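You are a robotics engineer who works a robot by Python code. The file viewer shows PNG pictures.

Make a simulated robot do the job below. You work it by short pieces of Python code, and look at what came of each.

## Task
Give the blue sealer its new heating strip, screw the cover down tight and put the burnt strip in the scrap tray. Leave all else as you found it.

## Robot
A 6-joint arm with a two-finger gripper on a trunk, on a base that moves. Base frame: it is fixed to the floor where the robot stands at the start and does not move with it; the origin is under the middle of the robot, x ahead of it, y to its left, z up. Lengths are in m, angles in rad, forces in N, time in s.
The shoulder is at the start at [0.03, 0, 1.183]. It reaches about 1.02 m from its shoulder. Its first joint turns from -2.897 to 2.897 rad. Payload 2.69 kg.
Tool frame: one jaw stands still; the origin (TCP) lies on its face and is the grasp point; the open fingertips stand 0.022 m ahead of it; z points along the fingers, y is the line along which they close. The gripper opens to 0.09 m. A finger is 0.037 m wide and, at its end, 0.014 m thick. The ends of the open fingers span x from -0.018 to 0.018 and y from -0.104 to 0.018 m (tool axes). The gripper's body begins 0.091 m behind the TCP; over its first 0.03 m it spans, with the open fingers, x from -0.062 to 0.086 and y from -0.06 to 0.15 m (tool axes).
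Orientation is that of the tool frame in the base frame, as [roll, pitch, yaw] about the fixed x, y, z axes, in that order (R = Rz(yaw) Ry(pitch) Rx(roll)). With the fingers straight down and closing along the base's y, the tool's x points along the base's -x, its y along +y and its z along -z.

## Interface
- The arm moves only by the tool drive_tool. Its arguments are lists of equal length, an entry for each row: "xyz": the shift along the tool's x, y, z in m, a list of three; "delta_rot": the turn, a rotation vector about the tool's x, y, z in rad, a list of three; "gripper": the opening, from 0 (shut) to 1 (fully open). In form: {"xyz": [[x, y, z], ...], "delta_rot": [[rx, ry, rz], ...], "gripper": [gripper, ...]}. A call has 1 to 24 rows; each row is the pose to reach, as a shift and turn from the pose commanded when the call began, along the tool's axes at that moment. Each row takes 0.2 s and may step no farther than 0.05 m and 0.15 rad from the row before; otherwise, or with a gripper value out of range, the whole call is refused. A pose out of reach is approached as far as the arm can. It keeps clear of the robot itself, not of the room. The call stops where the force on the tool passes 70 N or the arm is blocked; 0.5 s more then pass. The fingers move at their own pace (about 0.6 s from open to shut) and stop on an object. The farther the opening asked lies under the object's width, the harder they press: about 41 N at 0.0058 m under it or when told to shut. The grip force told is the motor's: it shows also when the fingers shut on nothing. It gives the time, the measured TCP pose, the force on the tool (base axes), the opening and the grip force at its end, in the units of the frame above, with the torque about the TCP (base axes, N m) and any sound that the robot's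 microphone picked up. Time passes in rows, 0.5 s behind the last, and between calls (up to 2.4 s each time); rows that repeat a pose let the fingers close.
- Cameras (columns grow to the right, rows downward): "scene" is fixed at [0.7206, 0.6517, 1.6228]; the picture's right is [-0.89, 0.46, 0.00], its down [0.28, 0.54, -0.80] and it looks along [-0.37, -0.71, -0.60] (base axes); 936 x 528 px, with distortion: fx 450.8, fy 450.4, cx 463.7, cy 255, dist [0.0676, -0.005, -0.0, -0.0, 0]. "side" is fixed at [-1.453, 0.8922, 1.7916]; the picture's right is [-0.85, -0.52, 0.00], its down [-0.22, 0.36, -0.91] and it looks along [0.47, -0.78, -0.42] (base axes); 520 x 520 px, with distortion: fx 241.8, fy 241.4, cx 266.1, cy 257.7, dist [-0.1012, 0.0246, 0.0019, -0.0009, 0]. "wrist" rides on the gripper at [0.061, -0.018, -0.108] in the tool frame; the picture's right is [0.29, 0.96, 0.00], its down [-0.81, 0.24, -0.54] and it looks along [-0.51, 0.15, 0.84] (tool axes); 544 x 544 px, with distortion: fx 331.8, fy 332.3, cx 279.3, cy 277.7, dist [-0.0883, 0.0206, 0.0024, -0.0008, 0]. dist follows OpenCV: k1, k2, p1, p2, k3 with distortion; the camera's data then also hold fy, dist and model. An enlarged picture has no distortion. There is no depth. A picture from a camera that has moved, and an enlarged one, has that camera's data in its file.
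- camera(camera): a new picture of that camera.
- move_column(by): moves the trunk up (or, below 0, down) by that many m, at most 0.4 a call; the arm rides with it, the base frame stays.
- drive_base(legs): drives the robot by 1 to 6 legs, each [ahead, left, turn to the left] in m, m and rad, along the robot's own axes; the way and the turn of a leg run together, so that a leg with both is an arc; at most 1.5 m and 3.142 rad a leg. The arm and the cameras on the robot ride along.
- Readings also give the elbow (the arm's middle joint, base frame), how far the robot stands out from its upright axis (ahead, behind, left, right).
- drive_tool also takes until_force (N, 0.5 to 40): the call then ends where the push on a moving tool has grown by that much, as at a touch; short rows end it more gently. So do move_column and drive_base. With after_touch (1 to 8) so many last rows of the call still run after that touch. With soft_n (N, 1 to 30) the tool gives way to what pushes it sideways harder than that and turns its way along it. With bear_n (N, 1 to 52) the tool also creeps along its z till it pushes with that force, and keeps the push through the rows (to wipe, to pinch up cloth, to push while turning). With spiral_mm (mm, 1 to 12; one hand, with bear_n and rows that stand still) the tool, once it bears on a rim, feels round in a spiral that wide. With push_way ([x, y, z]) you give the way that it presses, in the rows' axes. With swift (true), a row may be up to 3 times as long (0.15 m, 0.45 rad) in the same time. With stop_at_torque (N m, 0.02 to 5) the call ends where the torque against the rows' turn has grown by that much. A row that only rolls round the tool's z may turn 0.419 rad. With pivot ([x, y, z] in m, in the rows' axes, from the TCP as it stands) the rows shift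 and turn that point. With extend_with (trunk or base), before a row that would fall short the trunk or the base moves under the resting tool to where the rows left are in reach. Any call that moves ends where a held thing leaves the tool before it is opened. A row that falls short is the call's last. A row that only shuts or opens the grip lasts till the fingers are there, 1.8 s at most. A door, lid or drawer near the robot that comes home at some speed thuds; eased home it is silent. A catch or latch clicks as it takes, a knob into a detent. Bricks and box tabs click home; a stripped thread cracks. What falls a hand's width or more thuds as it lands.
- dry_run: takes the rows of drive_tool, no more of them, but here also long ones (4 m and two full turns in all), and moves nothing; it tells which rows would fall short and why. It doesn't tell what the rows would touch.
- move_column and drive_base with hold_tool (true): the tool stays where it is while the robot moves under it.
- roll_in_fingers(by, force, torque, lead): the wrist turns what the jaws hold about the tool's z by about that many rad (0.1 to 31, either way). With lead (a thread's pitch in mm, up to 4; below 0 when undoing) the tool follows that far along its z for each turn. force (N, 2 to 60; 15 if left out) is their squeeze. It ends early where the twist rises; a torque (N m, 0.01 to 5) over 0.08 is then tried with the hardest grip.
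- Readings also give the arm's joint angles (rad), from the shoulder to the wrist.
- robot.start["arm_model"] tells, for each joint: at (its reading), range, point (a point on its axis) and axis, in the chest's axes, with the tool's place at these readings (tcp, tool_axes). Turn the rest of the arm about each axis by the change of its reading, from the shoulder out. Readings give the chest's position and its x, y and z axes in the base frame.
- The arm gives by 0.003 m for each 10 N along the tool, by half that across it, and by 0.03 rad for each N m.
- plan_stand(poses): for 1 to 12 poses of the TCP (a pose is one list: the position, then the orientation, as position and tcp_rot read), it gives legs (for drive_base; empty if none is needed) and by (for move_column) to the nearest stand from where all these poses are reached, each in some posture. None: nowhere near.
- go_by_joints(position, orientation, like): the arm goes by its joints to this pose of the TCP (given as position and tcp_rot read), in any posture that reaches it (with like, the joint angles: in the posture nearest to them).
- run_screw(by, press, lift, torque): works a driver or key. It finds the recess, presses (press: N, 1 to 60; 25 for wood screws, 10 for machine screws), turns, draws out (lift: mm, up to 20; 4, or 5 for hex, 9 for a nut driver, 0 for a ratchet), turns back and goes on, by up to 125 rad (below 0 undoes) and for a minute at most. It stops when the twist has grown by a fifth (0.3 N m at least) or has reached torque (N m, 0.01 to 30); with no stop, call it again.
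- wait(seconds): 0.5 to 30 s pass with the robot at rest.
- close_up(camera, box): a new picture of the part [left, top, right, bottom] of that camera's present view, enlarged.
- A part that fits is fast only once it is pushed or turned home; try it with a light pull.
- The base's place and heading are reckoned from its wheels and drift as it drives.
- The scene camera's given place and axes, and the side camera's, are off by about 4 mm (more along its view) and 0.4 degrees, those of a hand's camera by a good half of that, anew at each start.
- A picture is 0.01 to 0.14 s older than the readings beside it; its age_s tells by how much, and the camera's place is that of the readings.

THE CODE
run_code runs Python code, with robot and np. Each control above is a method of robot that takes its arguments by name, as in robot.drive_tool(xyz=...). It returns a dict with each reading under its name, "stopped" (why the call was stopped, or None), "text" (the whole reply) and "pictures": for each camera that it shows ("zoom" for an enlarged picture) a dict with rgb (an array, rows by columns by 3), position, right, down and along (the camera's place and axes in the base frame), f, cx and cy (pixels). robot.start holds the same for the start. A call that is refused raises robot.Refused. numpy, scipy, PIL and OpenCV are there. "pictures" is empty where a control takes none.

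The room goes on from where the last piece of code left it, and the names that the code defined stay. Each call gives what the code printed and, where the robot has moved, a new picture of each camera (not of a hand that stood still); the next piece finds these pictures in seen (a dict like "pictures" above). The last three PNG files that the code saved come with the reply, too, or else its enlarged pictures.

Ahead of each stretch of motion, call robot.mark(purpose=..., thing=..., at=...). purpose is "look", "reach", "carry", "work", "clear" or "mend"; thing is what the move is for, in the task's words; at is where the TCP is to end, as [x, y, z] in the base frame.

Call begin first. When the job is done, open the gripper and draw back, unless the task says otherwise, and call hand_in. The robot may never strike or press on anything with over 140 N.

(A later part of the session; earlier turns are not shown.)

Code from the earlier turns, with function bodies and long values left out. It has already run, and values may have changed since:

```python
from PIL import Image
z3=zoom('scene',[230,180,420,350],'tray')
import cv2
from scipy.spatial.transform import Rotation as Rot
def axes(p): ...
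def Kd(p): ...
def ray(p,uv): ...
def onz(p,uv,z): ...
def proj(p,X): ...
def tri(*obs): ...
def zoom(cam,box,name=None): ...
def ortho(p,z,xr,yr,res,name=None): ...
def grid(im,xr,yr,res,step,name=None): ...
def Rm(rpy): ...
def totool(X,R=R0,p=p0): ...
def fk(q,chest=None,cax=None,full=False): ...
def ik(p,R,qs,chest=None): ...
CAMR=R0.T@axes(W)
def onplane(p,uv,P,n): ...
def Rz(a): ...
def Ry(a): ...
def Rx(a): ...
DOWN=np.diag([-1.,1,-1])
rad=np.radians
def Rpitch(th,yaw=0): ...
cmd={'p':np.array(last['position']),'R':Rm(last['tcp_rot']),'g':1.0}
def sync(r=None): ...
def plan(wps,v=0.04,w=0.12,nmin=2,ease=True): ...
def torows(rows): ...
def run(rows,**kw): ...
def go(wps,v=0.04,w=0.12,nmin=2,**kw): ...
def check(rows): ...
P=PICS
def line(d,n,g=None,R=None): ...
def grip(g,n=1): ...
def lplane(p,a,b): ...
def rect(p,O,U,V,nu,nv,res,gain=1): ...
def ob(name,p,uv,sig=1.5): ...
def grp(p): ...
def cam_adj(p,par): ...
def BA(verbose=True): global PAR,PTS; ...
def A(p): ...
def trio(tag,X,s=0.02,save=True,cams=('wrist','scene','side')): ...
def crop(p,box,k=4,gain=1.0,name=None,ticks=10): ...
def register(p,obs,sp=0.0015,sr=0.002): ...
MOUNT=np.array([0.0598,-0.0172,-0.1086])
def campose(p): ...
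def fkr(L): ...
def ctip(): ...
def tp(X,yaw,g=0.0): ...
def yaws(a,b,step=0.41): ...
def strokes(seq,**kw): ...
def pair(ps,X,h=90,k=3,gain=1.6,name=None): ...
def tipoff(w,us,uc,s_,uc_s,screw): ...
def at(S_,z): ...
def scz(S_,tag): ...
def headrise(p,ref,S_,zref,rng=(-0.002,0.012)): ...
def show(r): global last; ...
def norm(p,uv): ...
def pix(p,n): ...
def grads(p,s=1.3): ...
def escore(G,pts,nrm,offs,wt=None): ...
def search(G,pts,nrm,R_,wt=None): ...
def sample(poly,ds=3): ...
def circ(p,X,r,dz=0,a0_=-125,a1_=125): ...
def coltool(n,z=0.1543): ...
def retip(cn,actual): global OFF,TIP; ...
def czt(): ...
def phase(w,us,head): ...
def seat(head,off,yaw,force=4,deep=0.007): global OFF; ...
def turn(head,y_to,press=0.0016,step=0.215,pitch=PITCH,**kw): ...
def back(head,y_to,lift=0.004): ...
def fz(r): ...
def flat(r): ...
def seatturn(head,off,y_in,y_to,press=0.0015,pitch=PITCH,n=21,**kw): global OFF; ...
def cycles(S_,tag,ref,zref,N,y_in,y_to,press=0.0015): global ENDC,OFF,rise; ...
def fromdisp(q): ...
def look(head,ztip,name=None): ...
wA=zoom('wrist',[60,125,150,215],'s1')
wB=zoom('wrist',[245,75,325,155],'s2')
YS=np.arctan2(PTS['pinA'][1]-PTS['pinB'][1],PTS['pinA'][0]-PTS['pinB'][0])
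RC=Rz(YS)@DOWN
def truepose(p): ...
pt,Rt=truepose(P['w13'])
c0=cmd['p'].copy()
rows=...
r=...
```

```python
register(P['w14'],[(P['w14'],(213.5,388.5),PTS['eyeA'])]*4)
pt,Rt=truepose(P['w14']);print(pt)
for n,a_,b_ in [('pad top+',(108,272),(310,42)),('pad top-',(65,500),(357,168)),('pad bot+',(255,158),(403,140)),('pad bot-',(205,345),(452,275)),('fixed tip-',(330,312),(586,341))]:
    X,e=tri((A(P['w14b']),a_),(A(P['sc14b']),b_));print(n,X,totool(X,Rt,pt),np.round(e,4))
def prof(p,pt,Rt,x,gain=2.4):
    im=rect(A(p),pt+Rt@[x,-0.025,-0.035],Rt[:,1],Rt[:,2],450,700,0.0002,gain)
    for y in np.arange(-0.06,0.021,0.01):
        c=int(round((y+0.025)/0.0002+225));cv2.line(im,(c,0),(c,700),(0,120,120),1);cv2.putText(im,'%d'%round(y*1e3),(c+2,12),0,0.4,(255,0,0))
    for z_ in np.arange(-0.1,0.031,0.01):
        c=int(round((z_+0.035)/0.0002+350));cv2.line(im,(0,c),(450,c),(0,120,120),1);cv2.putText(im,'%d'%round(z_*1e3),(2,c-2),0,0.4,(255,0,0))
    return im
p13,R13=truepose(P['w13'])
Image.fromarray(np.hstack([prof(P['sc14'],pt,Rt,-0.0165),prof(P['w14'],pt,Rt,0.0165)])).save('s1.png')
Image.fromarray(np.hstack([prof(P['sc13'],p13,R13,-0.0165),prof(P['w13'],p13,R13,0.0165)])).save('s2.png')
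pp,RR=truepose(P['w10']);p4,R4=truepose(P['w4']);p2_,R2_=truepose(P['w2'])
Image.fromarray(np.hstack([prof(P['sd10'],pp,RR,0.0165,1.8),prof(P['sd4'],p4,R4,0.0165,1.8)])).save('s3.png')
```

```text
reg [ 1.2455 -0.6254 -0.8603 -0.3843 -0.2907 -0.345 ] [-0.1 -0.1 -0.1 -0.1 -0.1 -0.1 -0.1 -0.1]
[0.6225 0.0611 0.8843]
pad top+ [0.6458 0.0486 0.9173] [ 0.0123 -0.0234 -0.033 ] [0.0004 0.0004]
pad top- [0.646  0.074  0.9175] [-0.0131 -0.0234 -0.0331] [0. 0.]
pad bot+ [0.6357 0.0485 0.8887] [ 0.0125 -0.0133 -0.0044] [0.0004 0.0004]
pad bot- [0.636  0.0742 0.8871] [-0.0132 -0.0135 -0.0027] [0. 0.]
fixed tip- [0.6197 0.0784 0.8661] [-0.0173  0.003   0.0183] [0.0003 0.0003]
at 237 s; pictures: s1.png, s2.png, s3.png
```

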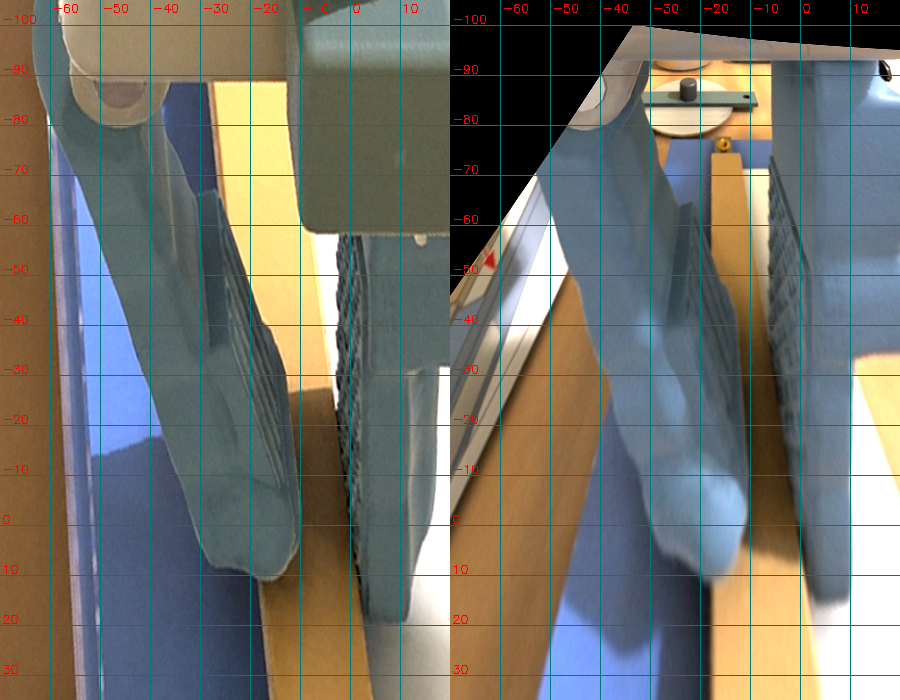

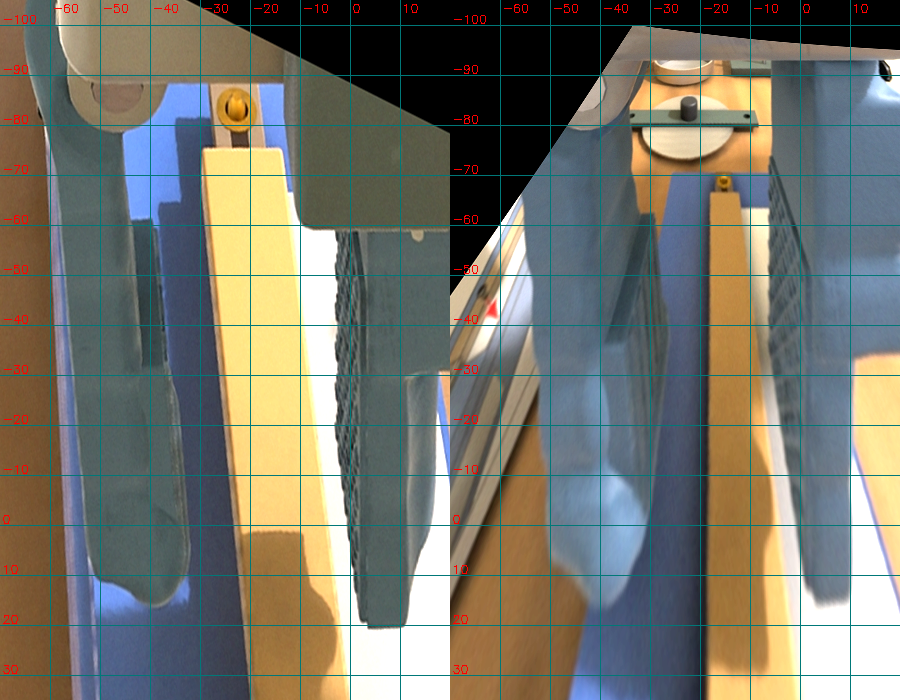

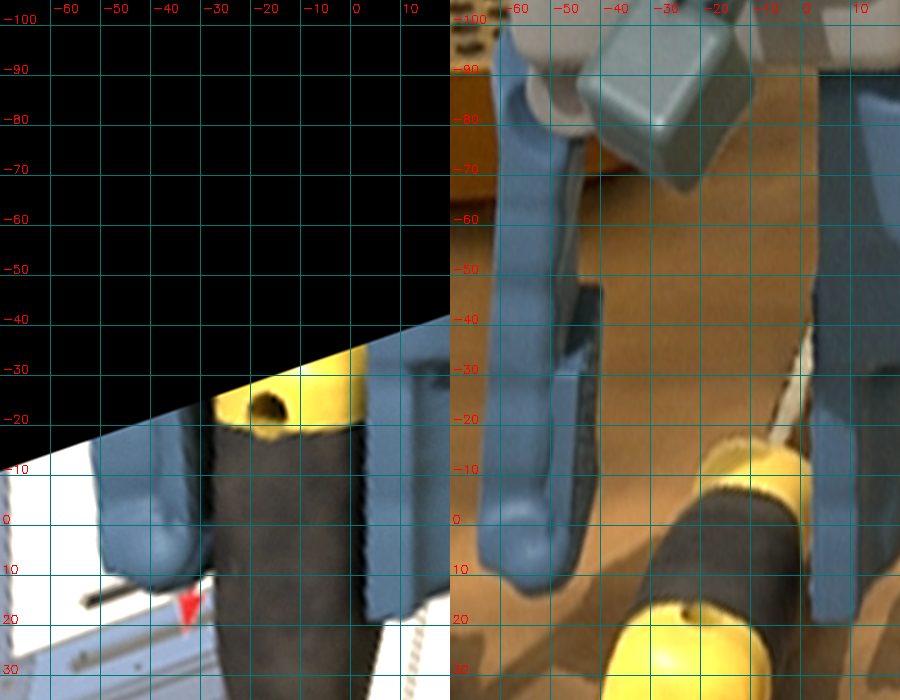

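```python
DC=np.array([0.004,-0.0004,0.0003])   # true minus commanded
def Rtilt(yaw,al): return Rz(yaw)@Rx(rad(al))@DOWN
RT=Rtilt(YS,22);print(RT)
tg=np.array([0.6254,0.0608,0.8807])-DC
robot.mark(purpose='mend',thing='cover',at=tg.tolist())
c0=cmd['p'].copy()
rows=plan([(c0+[-0.001,0,0.008],RC,0.12),(tg+[0,0,0.02],Rtilt(YS,14),0.25),(tg+[0,0,0.012],RT,0.25)],v=0.012,w=0.12)
check(rows)
r=run(rows)
P['w15']=robot.camera(camera='wrist')['pictures']['wrist']
P['w15a']=zoom('wrist',[260,0,410,150],'s1');P['w15b']=zoom('wrist',[175,185,335,345]);P['w15c']=zoom('wrist',[170,340,260,430],'s2')
P['sc15']=zoom('scene',[335,355,415,435]);Image.fromarray(np.clip(P['sc15']['rgb'].astype(float)*1.8,0,255).astype('u1')).save('s3.png')
```

```text
[[-0.0053 -0.9272 -0.3746]
 [-1.      0.0049  0.002 ]
 [ 0.      0.3746 -0.9272]]
0 [0.6176 0.0615 0.8897] [ 0.1546  0.7857  0.      1.8811  0.      0.4749 -1.7202] True 0.0
3 [0.6214 0.0612 0.8972] [ 0.1352  0.9154  0.      1.588  -0.0506  0.9623 -1.6651] True 0.0
4 [0.6214 0.0612 0.8924] [ 0.1325  0.955   0.      1.5317 -0.0553  1.0368 -1.6608] True 0.0
every row is in reach
t 238.7 pos [0.6212, 0.061, 0.8932] rot [2.756, 0.006, -1.581] F [-0.4, -0.8, -0.4] T [0.02, -0.02, 0.0] w 0.0236 g 0.0
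  err mm [-0.2 -0.2  0.8] mrad [ 6.0123  1.5738 -4.9457]
at 239 s; pictures: scene, wrist, side, s1.png, s2.png, s3.png
```

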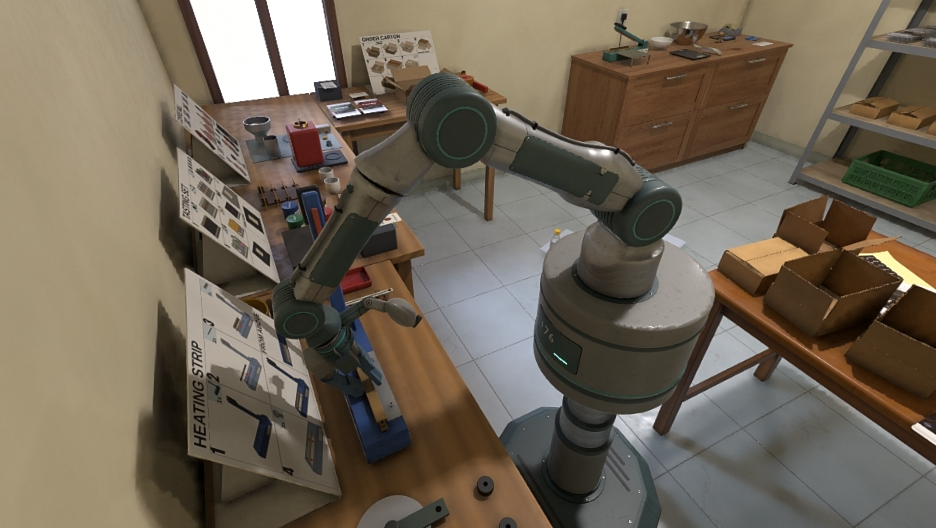

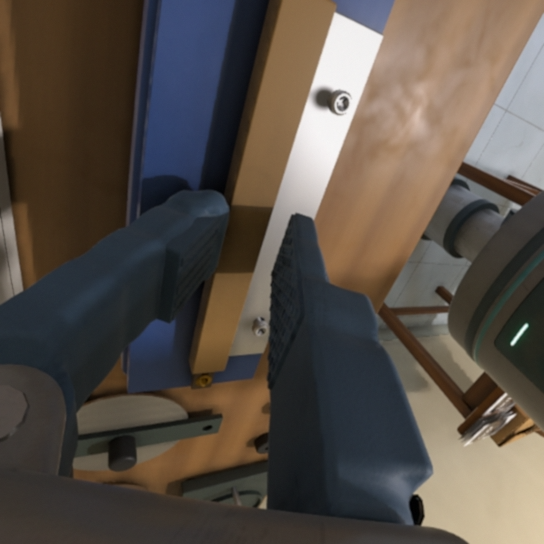

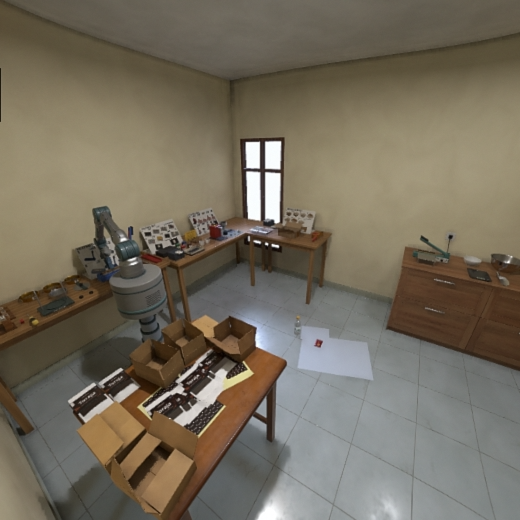

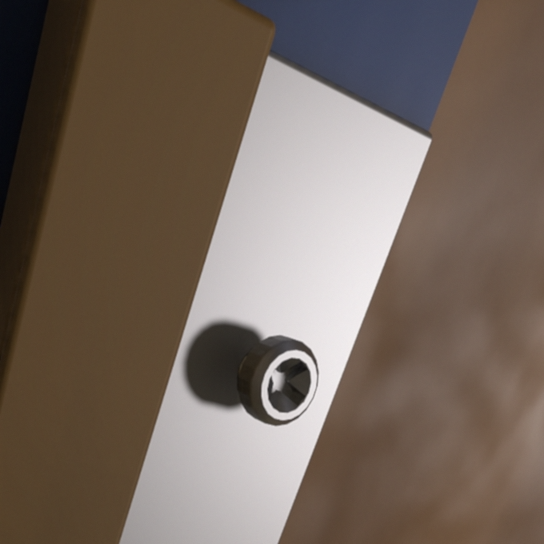

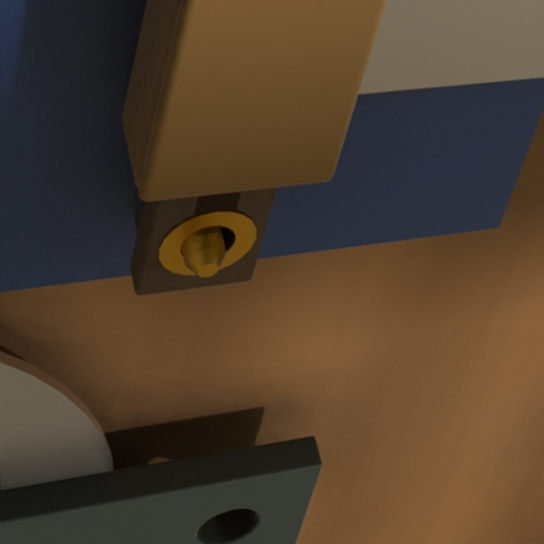

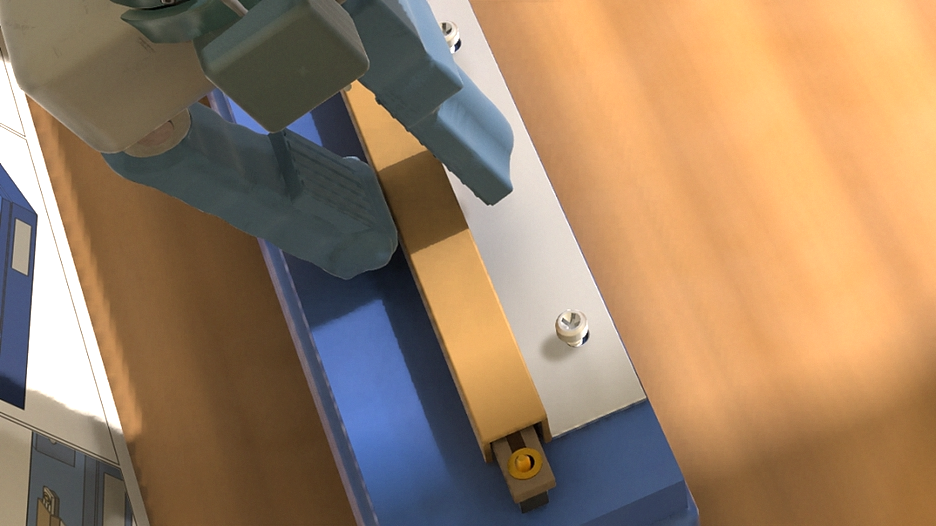

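```python
plA_now=onz(A(P['sc15']),(646,399),0.8614);print((plA_now-PTS['plA'])*1e3)
sh=plA_now-PTS['plA']
register(P['w15'],[(P['w15c'],(207,270),PTS['pinA']),(P['w15c'],(499,227),PTS['deckA']),(P['w15a'],(432,139),PTS['plB']+sh)])
pt,Rt=truepose(P['w15']);print(pt,pt-cmd['p'],Rot.from_matrix(Rt@RT.T).as_rotvec())
print('fixed tip',onplane(A(P['sc15']),(491,205),pt+Rt@[-0.0175,0,0],Rt[:,0]),pt+Rt@[-0.0175,0.003,0.019])
```

```text
[-1.0245  1.1007 -0.028 ]
reg [-0.8145 -0.228  -1.4737  0.9503 -0.2312  1.9855] [ 0.5 -0.1 -0.1  0.2 -0.5 -0.2]
[0.6234 0.0606 0.8922] [ 0.002  -0.0006 -0.0002] [ 0.0075 -0.0007 -0.003 ]
fixed tip [0.6137 0.0783 0.8779] [0.6137 0.0783 0.8758]
at 239 s; pictures: none, as the robot has not moved
```

```python
cmd['p']=pt.copy();cmd['R']=Rot.from_rotvec([0.005,0,-0.003]).as_matrix()@RT
tg=np.array([0.6258,0.0617,0.8807])
robot.mark(purpose='reach',thing='cover',at=tg.tolist())
def down(rows,force):
    r=run(rows,until_force=force)
    if r['stopped']:
        cmd['R']=rows[-1][1];cmd['p']=np.r_[rows[-1][0][:2],r['position'][2]]
    return r
r=down([(tg+[0,0,dz],RT,0.25) for dz in(0.009,0.005,0.002,0.0,-0.0015)],3)
r=run([(cmd['p']+[0,0,0.0003],RT,0.0)]*2)
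P['sc16']=zoom('scene',[335,355,415,435]);Image.fromarray(np.clip(P['sc16']['rgb'].astype(float)*1.8,0,255).astype('u1')).save('s1.png')
```

```text
t 240.1 pos [0.6254, 0.0605, 0.885] rot [2.761, -0.006, -1.57] F [0.1, 0.0, 0.9] T [-0.02, -0.02, 0.01] w 0.0233 g 0.0
  >> ["stopped in row 5: the force on the tool changed by as much as was asked; the commanded pose now lies on the row's line, as far along as the tool got"]
t 240.9 pos [0.6255, 0.061, 0.8853] rot [2.76, -0.006, -1.57] F [2.4, -0.1, 1.6] T [0.03, 0.05, 0.0] w 0.0166 g 40.5
  err mm [-0.3 -0.7  0. ] mrad [-6.0053 -2.3664  6.0565]
at 241 s; pictures: scene, wrist, side, s1.png
```

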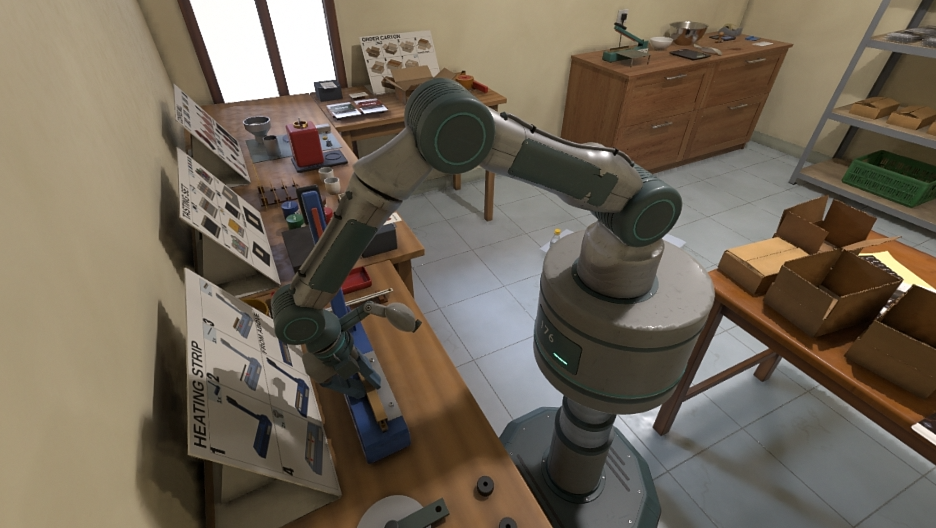

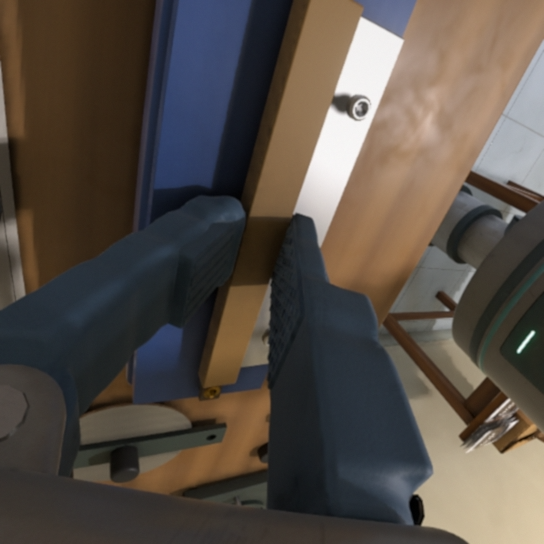

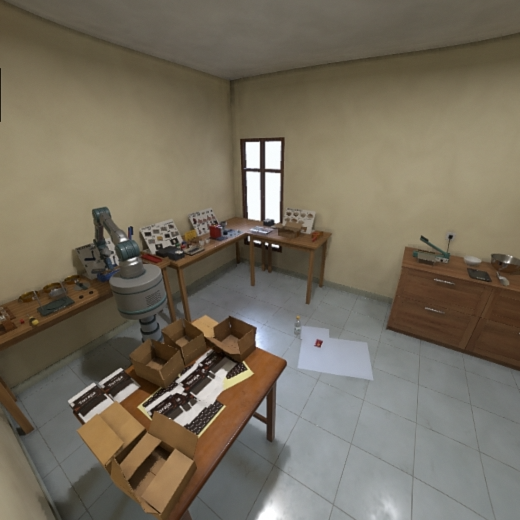

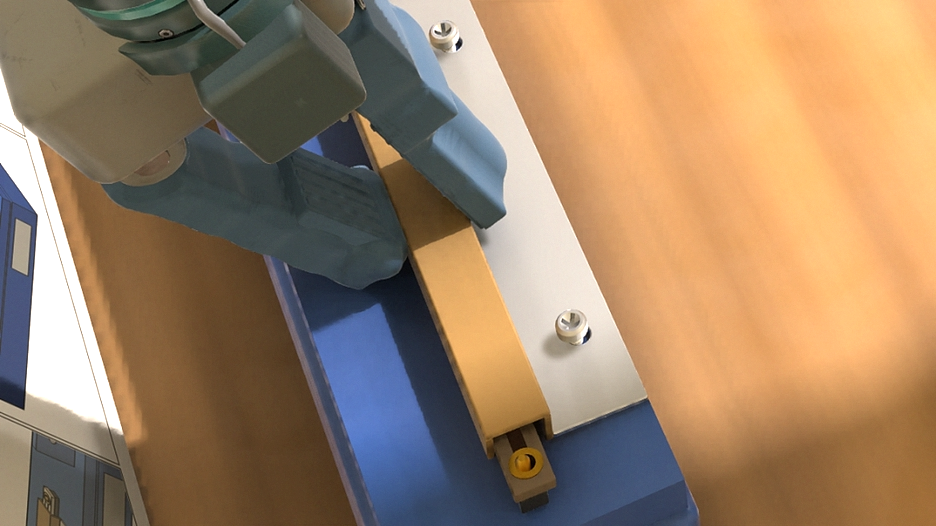

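```python
P['w16']=seen['wrist']
register(P['w16'],[(P['w16'],(209.5,394.5),PTS['eyeA'])]*4)
pt,Rt=truepose(P['w16']);print(pt)
P['w16b']=zoom('wrist',[175,175,335,335]);Image.fromarray(np.clip(P['w16b']['rgb'].astype(float)*2.5,0,255).astype('u1')).save('s1.png')
P['sc16b']=zoom('scene',[345,370,390,405]);Image.fromarray(np.clip(P['sc16b']['rgb'].astype(float)*2.2,0,255).astype('u1')).save('s2.png')
P['sd16']=zoom('side',[100,258,124,282],'s3')
```

```text
reg [-0.0155 -1.7582 -2.4986 -1.0539 -0.2267  0.1661] [-0.  -0.3 -0.  -0.3 -0.  -0.3 -0.  -0.3]
[0.6261 0.0611 0.8839]
at 241 s; pictures: s1.png, s2.png, s3.png
```

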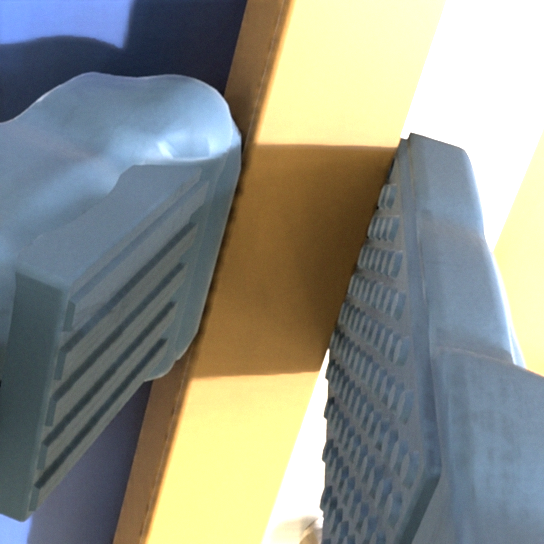

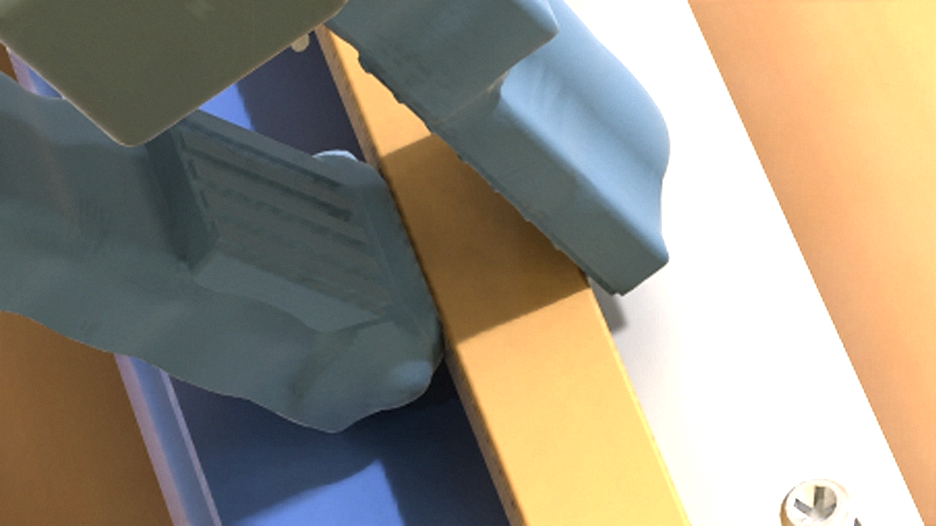

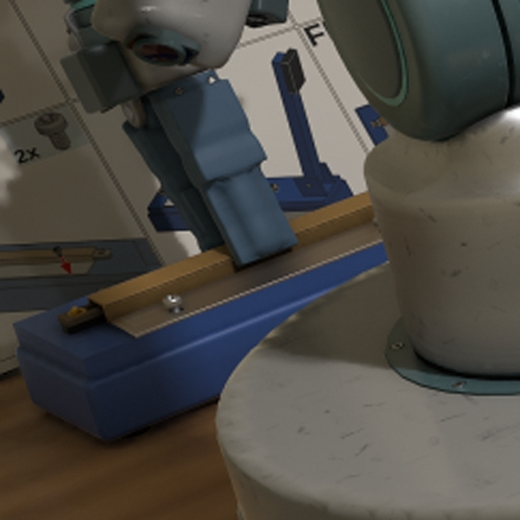

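```python
c0=cmd['p'].copy()
r=run([(c0,RT,0.222)])
r=down([(c0+[0,0,-dz],RT,0.222) for dz in(0.0012,0.0024,0.0036,0.0048,0.006)],3)
r=run([(cmd['p']+[0,0,-0.0004],RT,0.14)]*2)
P['w17b']=zoom('wrist',[175,175,335,335]);Image.fromarray(np.clip(P['w17b']['rgb'].astype(float)*2.5,0,255).astype('u1')).save('s1.png')
P['sc17']=zoom('scene',[335,355,415,435]);Image.fromarray(np.clip(P['sc17']['rgb'].astype(float)*1.8,0,255).astype('u1')).save('s2.png')
```

```text
t 241.9 pos [0.6238, 0.0613, 0.8842] rot [2.759, -0.006, -1.57] F [0.1, 0.3, 0.3] T [-0.03, -0.01, 0.03] w 0.0203 g 0.1
  >> ['mean force: [0.09, -0.06, 1.72]']
  err mm [-2.  -0.4 -1.1] mrad [-6.0031 -1.3664  6.0535]
t 243.3 pos [0.6247, 0.0611, 0.8842] rot [2.76, -0.005, -1.571] F [-0.1, 0.3, 1.2] T [0.01, -0.03, -0.03] w 0.0203 g 0.1
  >> ["stopped in row 4: the force on the tool changed by as much as was asked; the commanded pose now lies on the row's line, as far along as the tool got"]
t 244.8 pos [0.6244, 0.0609, 0.8839] rot [2.757, -0.007, -1.571] F [-0.2, 0.4, 0.0] T [-0.04, -0.01, -0.01] w 0.0178 g 32.6
  err mm [-1.4 -0.8  0.1] mrad [-6.9983  0.6393  5.0472]
at 245 s; pictures: scene, wrist, side, s1.png, s2.png
```

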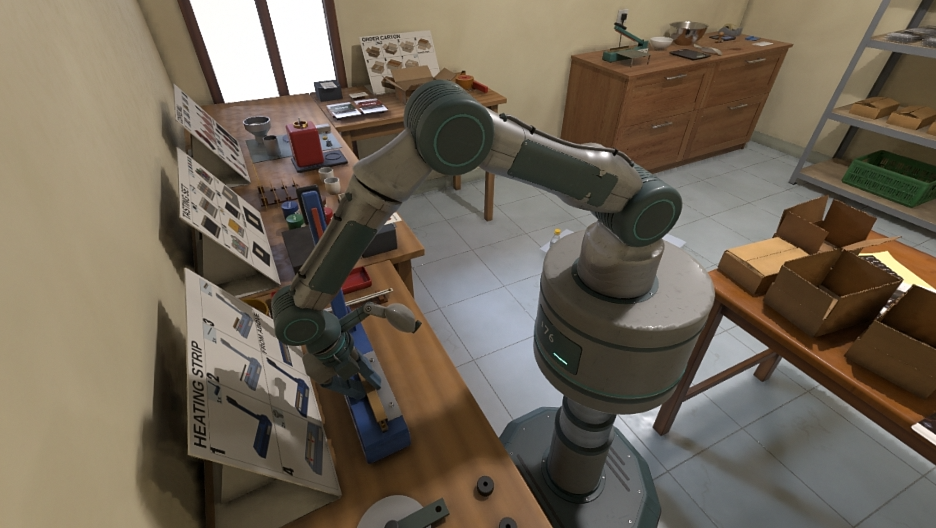

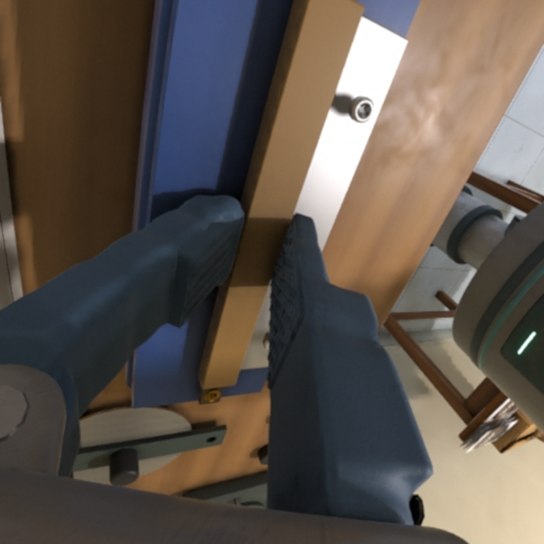

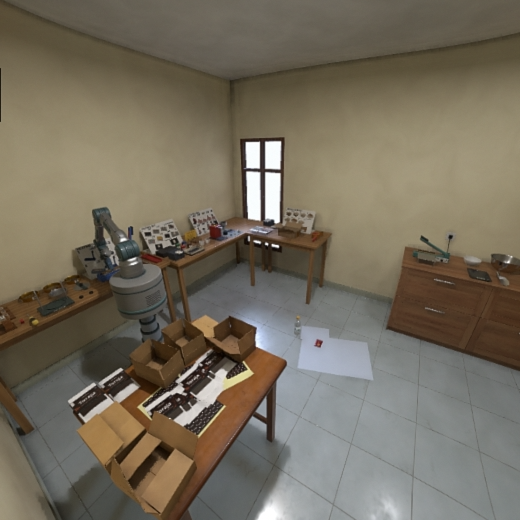

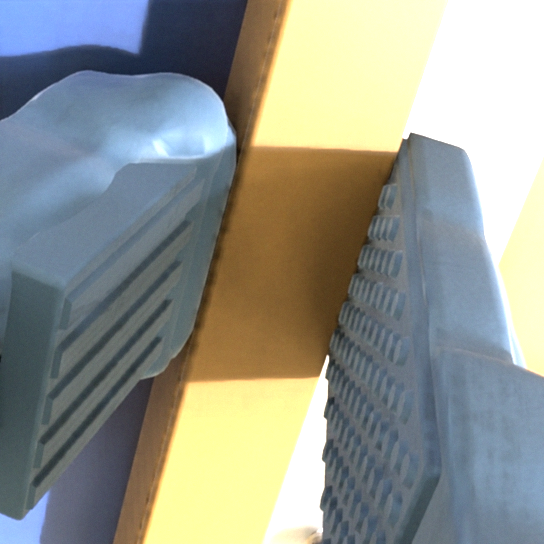

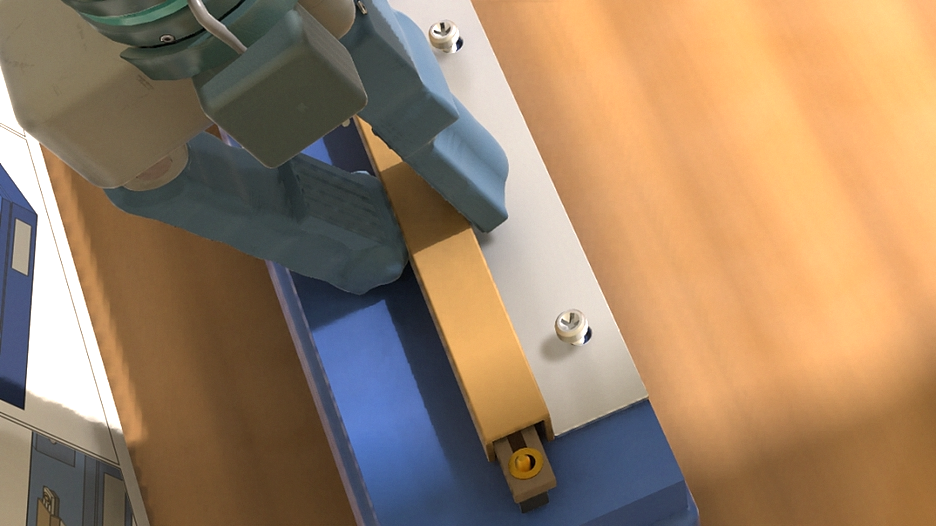

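```python
P['w17']=seen['wrist']
COV0=(cmd['p']+[0.0012,-0.001,0],RT.copy())
robot.mark(purpose='carry',thing='cover',at=[0.508,0.35,0.84])
c0=COV0[0]
r=down([(c0+[0,0,dz],RT,0.14) for dz in(0.002,0.004,0.0065,0.009,0.012,0.016,0.02,0.024)],5)
P['sc18']=zoom('scene',[335,345,420,435]);Image.fromarray(np.clip(P['sc18']['rgb'].astype(float)*1.6,0,255).astype('u1')).save('s1.png')
P['sd18']=zoom('side',[96,258,120,282],'s2')
```

```text
t 246.8 pos [0.6264, 0.0607, 0.9078] rot [2.757, -0.007, -1.571] F [0.5, 0.0, -1.2] T [0.02, -0.01, -0.02] w 0.0178 g 32.0
  err mm [-0.6  0.   0. ] mrad [-6.9983  0.6393  5.0472]
at 247 s; pictures: scene, wrist, side, s1.png, s2.png
```

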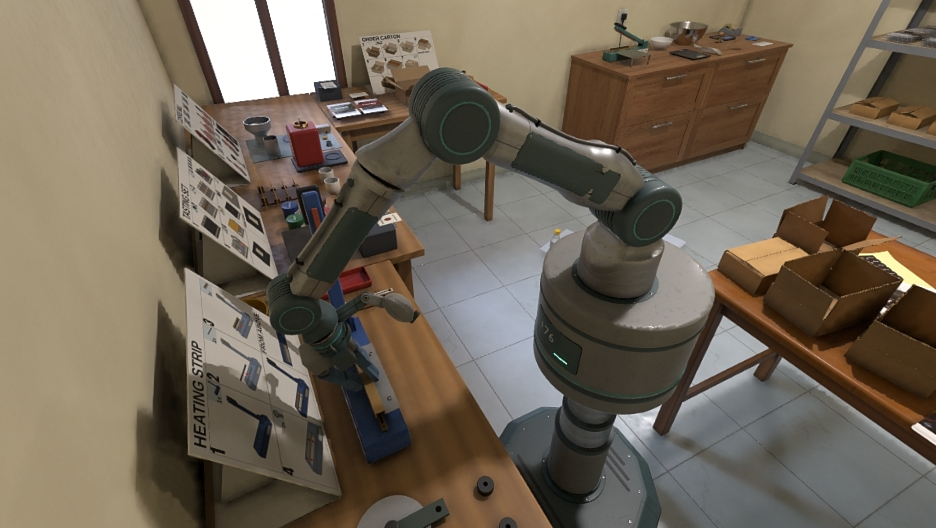

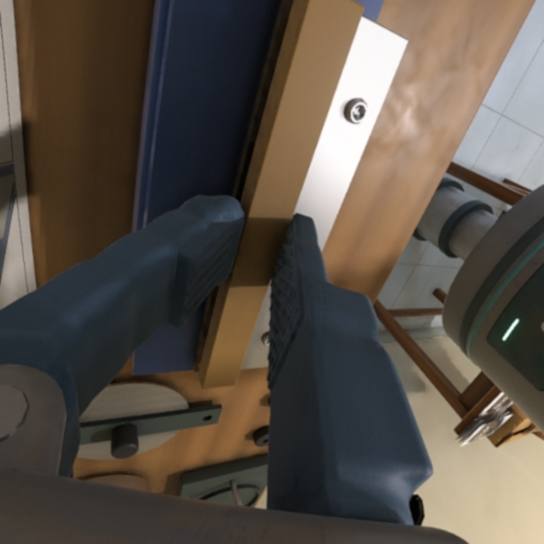

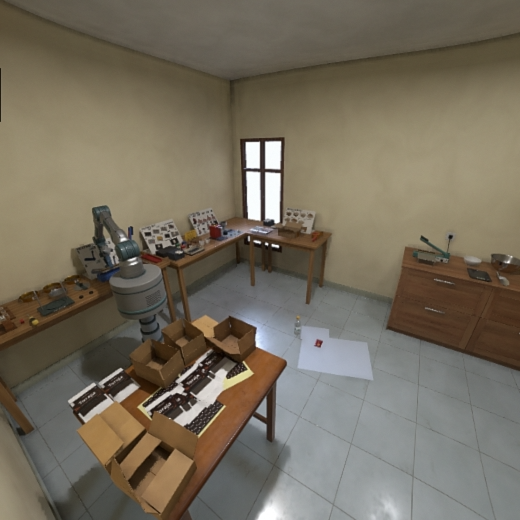

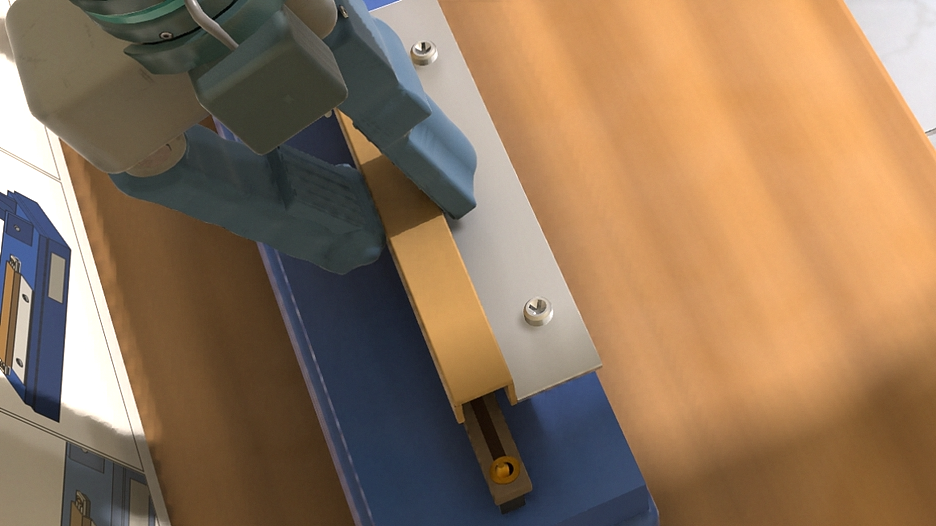

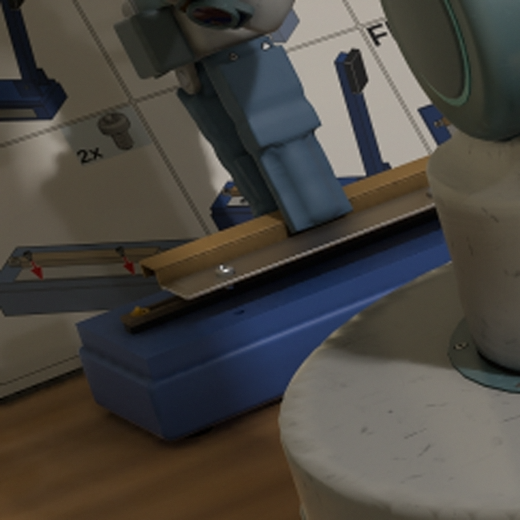

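```python
P['w18']=seen['wrist'];P['w18a']=zoom('wrist',[280,0,430,150])
YK=np.pi/2-rad(12.4);RK=Rtilt(YK,22)
PK=np.array([0.5095,0.3485,0.839])
rows=plan([([0.615,0.085,0.925],RT,None),([0.55,0.24,0.915],Rtilt(YK+0.07,22),None),(PK+[0.002,-0.006,0.035],RK,None),(PK+[0,0,0.016],RK,None)],v=0.026)
check(rows)
r=run(rows)
P['sc19']=zoom('scene',[430,430,560,528]);Image.fromarray(np.clip(P['sc19']['rgb'].astype(float)*1.6,0,255).astype('u1')).save('s1.png')
P['sd19']=zoom('side',[66,272,104,310],'s2')
```

```text
0 [0.6228 0.069  0.9157] [ 0.1207  0.914   0.      1.5377 -0.0492  1.0721 -1.6545] True 0.0
3 [0.5937 0.1329 0.9238] [ 0.0243  0.8417  0.      1.6725  0.0118  1.0114 -1.5524] True 0.0
6 [0.5659 0.2002 0.9191] [-0.0865  0.8086  0.      1.7689  0.0906  0.9434 -1.4413] True 0.0
9 [0.5393 0.2675 0.9102] [-0.2075  0.8     0.      1.8292  0.177   0.8804 -1.3383] True 0.0
12 [0.5155 0.3312 0.885 ] [-0.3287  0.841   0.      1.8452  0.2663  0.8083 -1.2568] True 0.0
14 [0.5095 0.3485 0.855 ] [-0.3615  0.904   0.      1.8283  0.302   0.7589 -1.2493] True 0.0
every row is in reach
t 251.0 pos [0.5079, 0.3466, 0.8521] rot [2.756, -0.005, -1.784] F [-0.1, 0.1, -1.5] T [0.03, -0.03, 0.03] w 0.0178 g 32.8
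  err mm [-1.6 -1.9 -2.9] mrad [-4.5397  2.6488  3.2131]
at 251 s; pictures: scene, wrist, side, s1.png, s2.png
```

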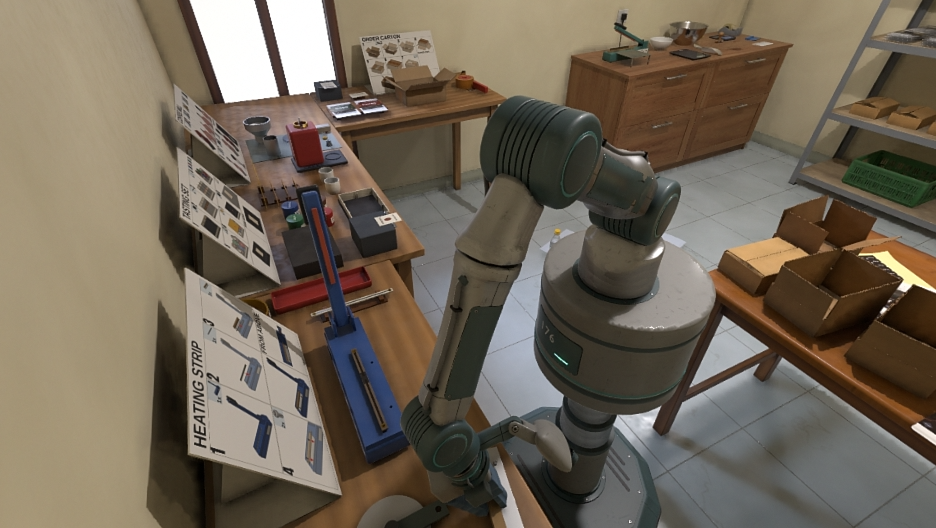

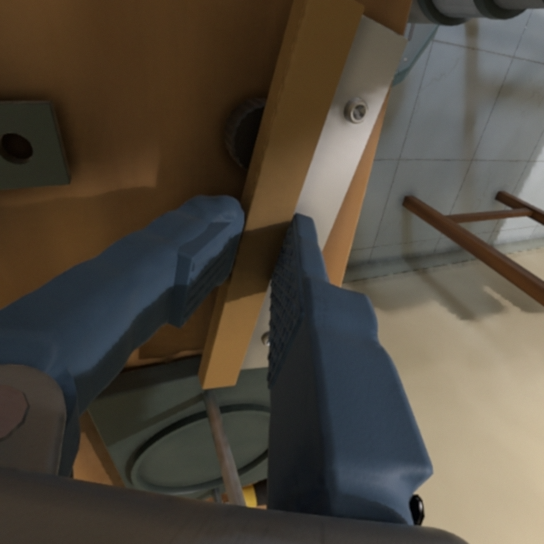

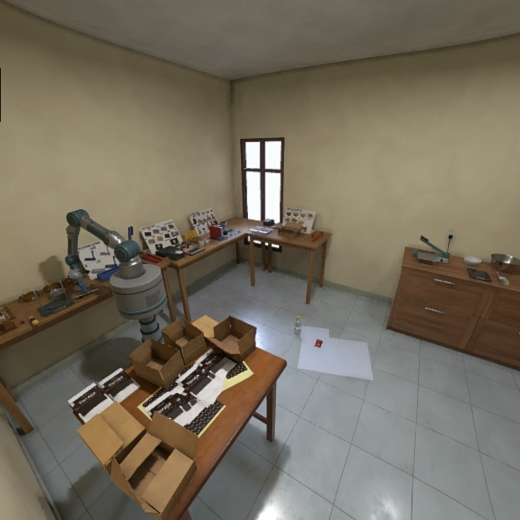

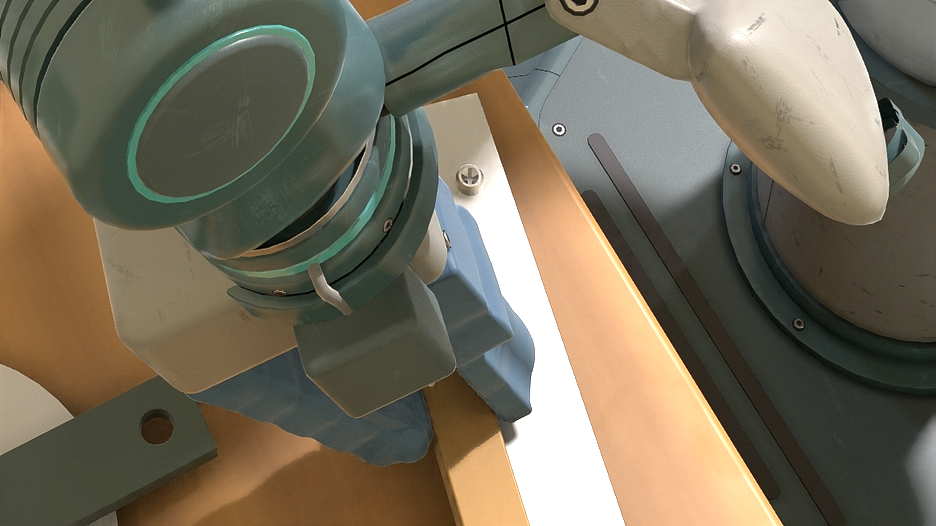

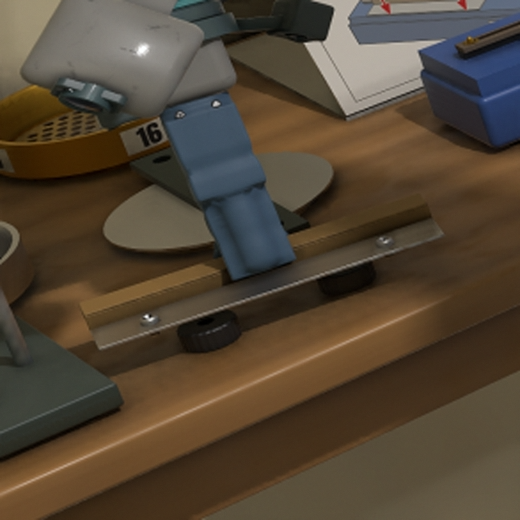

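```python
Xb,e=tri((A(P['sc19']),(469,176)),(A(P['sd19']),(385,239)));print('screwB',Xb,e)
Xc,e=tri((A(P['sc19']),(477,94)),(A(P['sd19']),(442,235)));print('corner',Xc,e)
Xe=onz(A(P['sc19']),(625,523),Xc[2]);d=(Xe-Xc)/np.linalg.norm(Xe-Xc);print(np.degrees(np.arctan2(d[1],d[0])))
ud=np.array([d[1],-d[0],0])
for k in('knob1','knob2'): print(k,'u',(PTS[k]-Xc)@ud-0.0285,'s',(PTS[k]-Xc)@d-0.088)
P['deckA']=zoom('scene',[365,390,415,440],'s1');P['deckB']=zoom('scene',[340,335,390,385],'s2')
```

```text
screwB [0.4742 0.2948 0.8345] [0.0002921803257656861, 0.00029218032576568744]
corner [0.4564 0.2705 0.8307] [0.0003517054707859703, 0.0003517054707858815]
77.69892406590988
knob1 u 0.008369240869795857 s -0.03789254921147577
knob2 u -0.007188711354558095 s 0.03576142832098923
at 251 s; pictures: s1.png, s2.png
```

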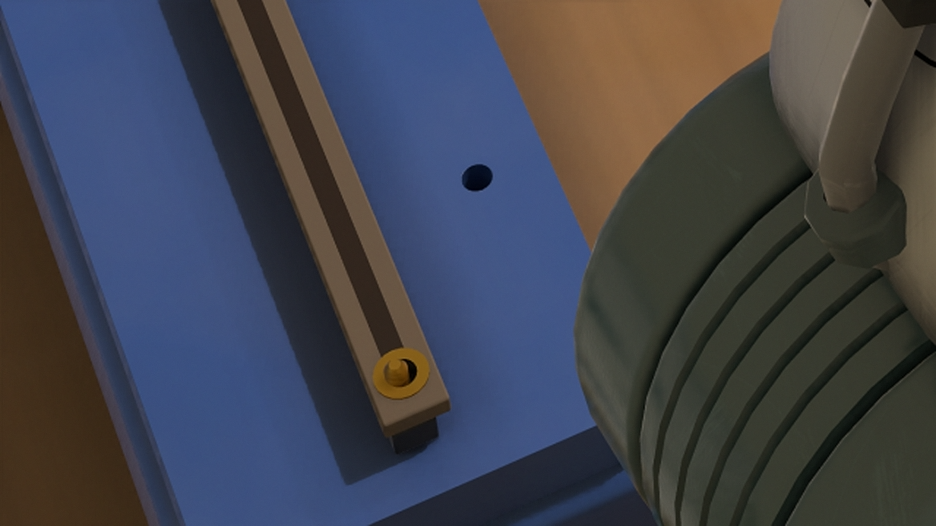

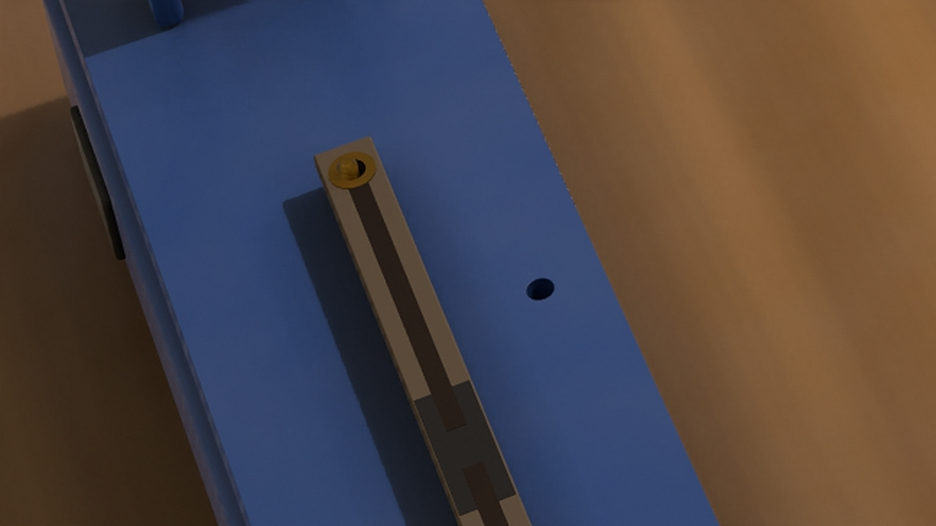

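```python
c0=cmd['p']+ud*0.0025-d*0.001
r=down([(c0+[0,0,-dz],RK,0.14) for dz in(0.003,0.007,0.010,0.012,0.014,0.016,0.018)],2)
PKc=cmd['p'].copy();print(PKc)
robot.mark(purpose='clear',thing='cover',at=(PKc+[0,0,0.04]).tolist())
r=run([(PKc,RK,0.21),(PKc-ud*0.0005,RK,0.25),(PKc-ud*0.001+[0,0,0.002],RK,0.27)])
P['sd20']=zoom('side',[66,272,104,310],'s2');P['w20a']=zoom('wrist',[220,0,430,210],'s1')
```

```text
t 252.9 pos [0.5096, 0.3475, 0.8391] rot [2.756, -0.007, -1.784] F [0.6, 1.2, 1.0] T [-0.01, -0.02, 0.01] w 0.0178 g 33.1
  >> ["stopped in row 7: the force on the tool changed by as much as was asked; the commanded pose now lies on the row's line, as far along as the tool got"]
[0.5117 0.347  0.8391]
t 254.1 pos [0.5078, 0.3465, 0.8403] rot [2.756, -0.007, -1.785] F [-0.1, 0.3, -0.7] T [0.03, 0.01, -0.01] w 0.0224 g 0.0
  err mm [-2.9525 -0.7034 -0.8   ] mrad [-6.4922  3.0784  2.2115]
at 254 s; pictures: scene, wrist, side, s2.png, s1.png
```

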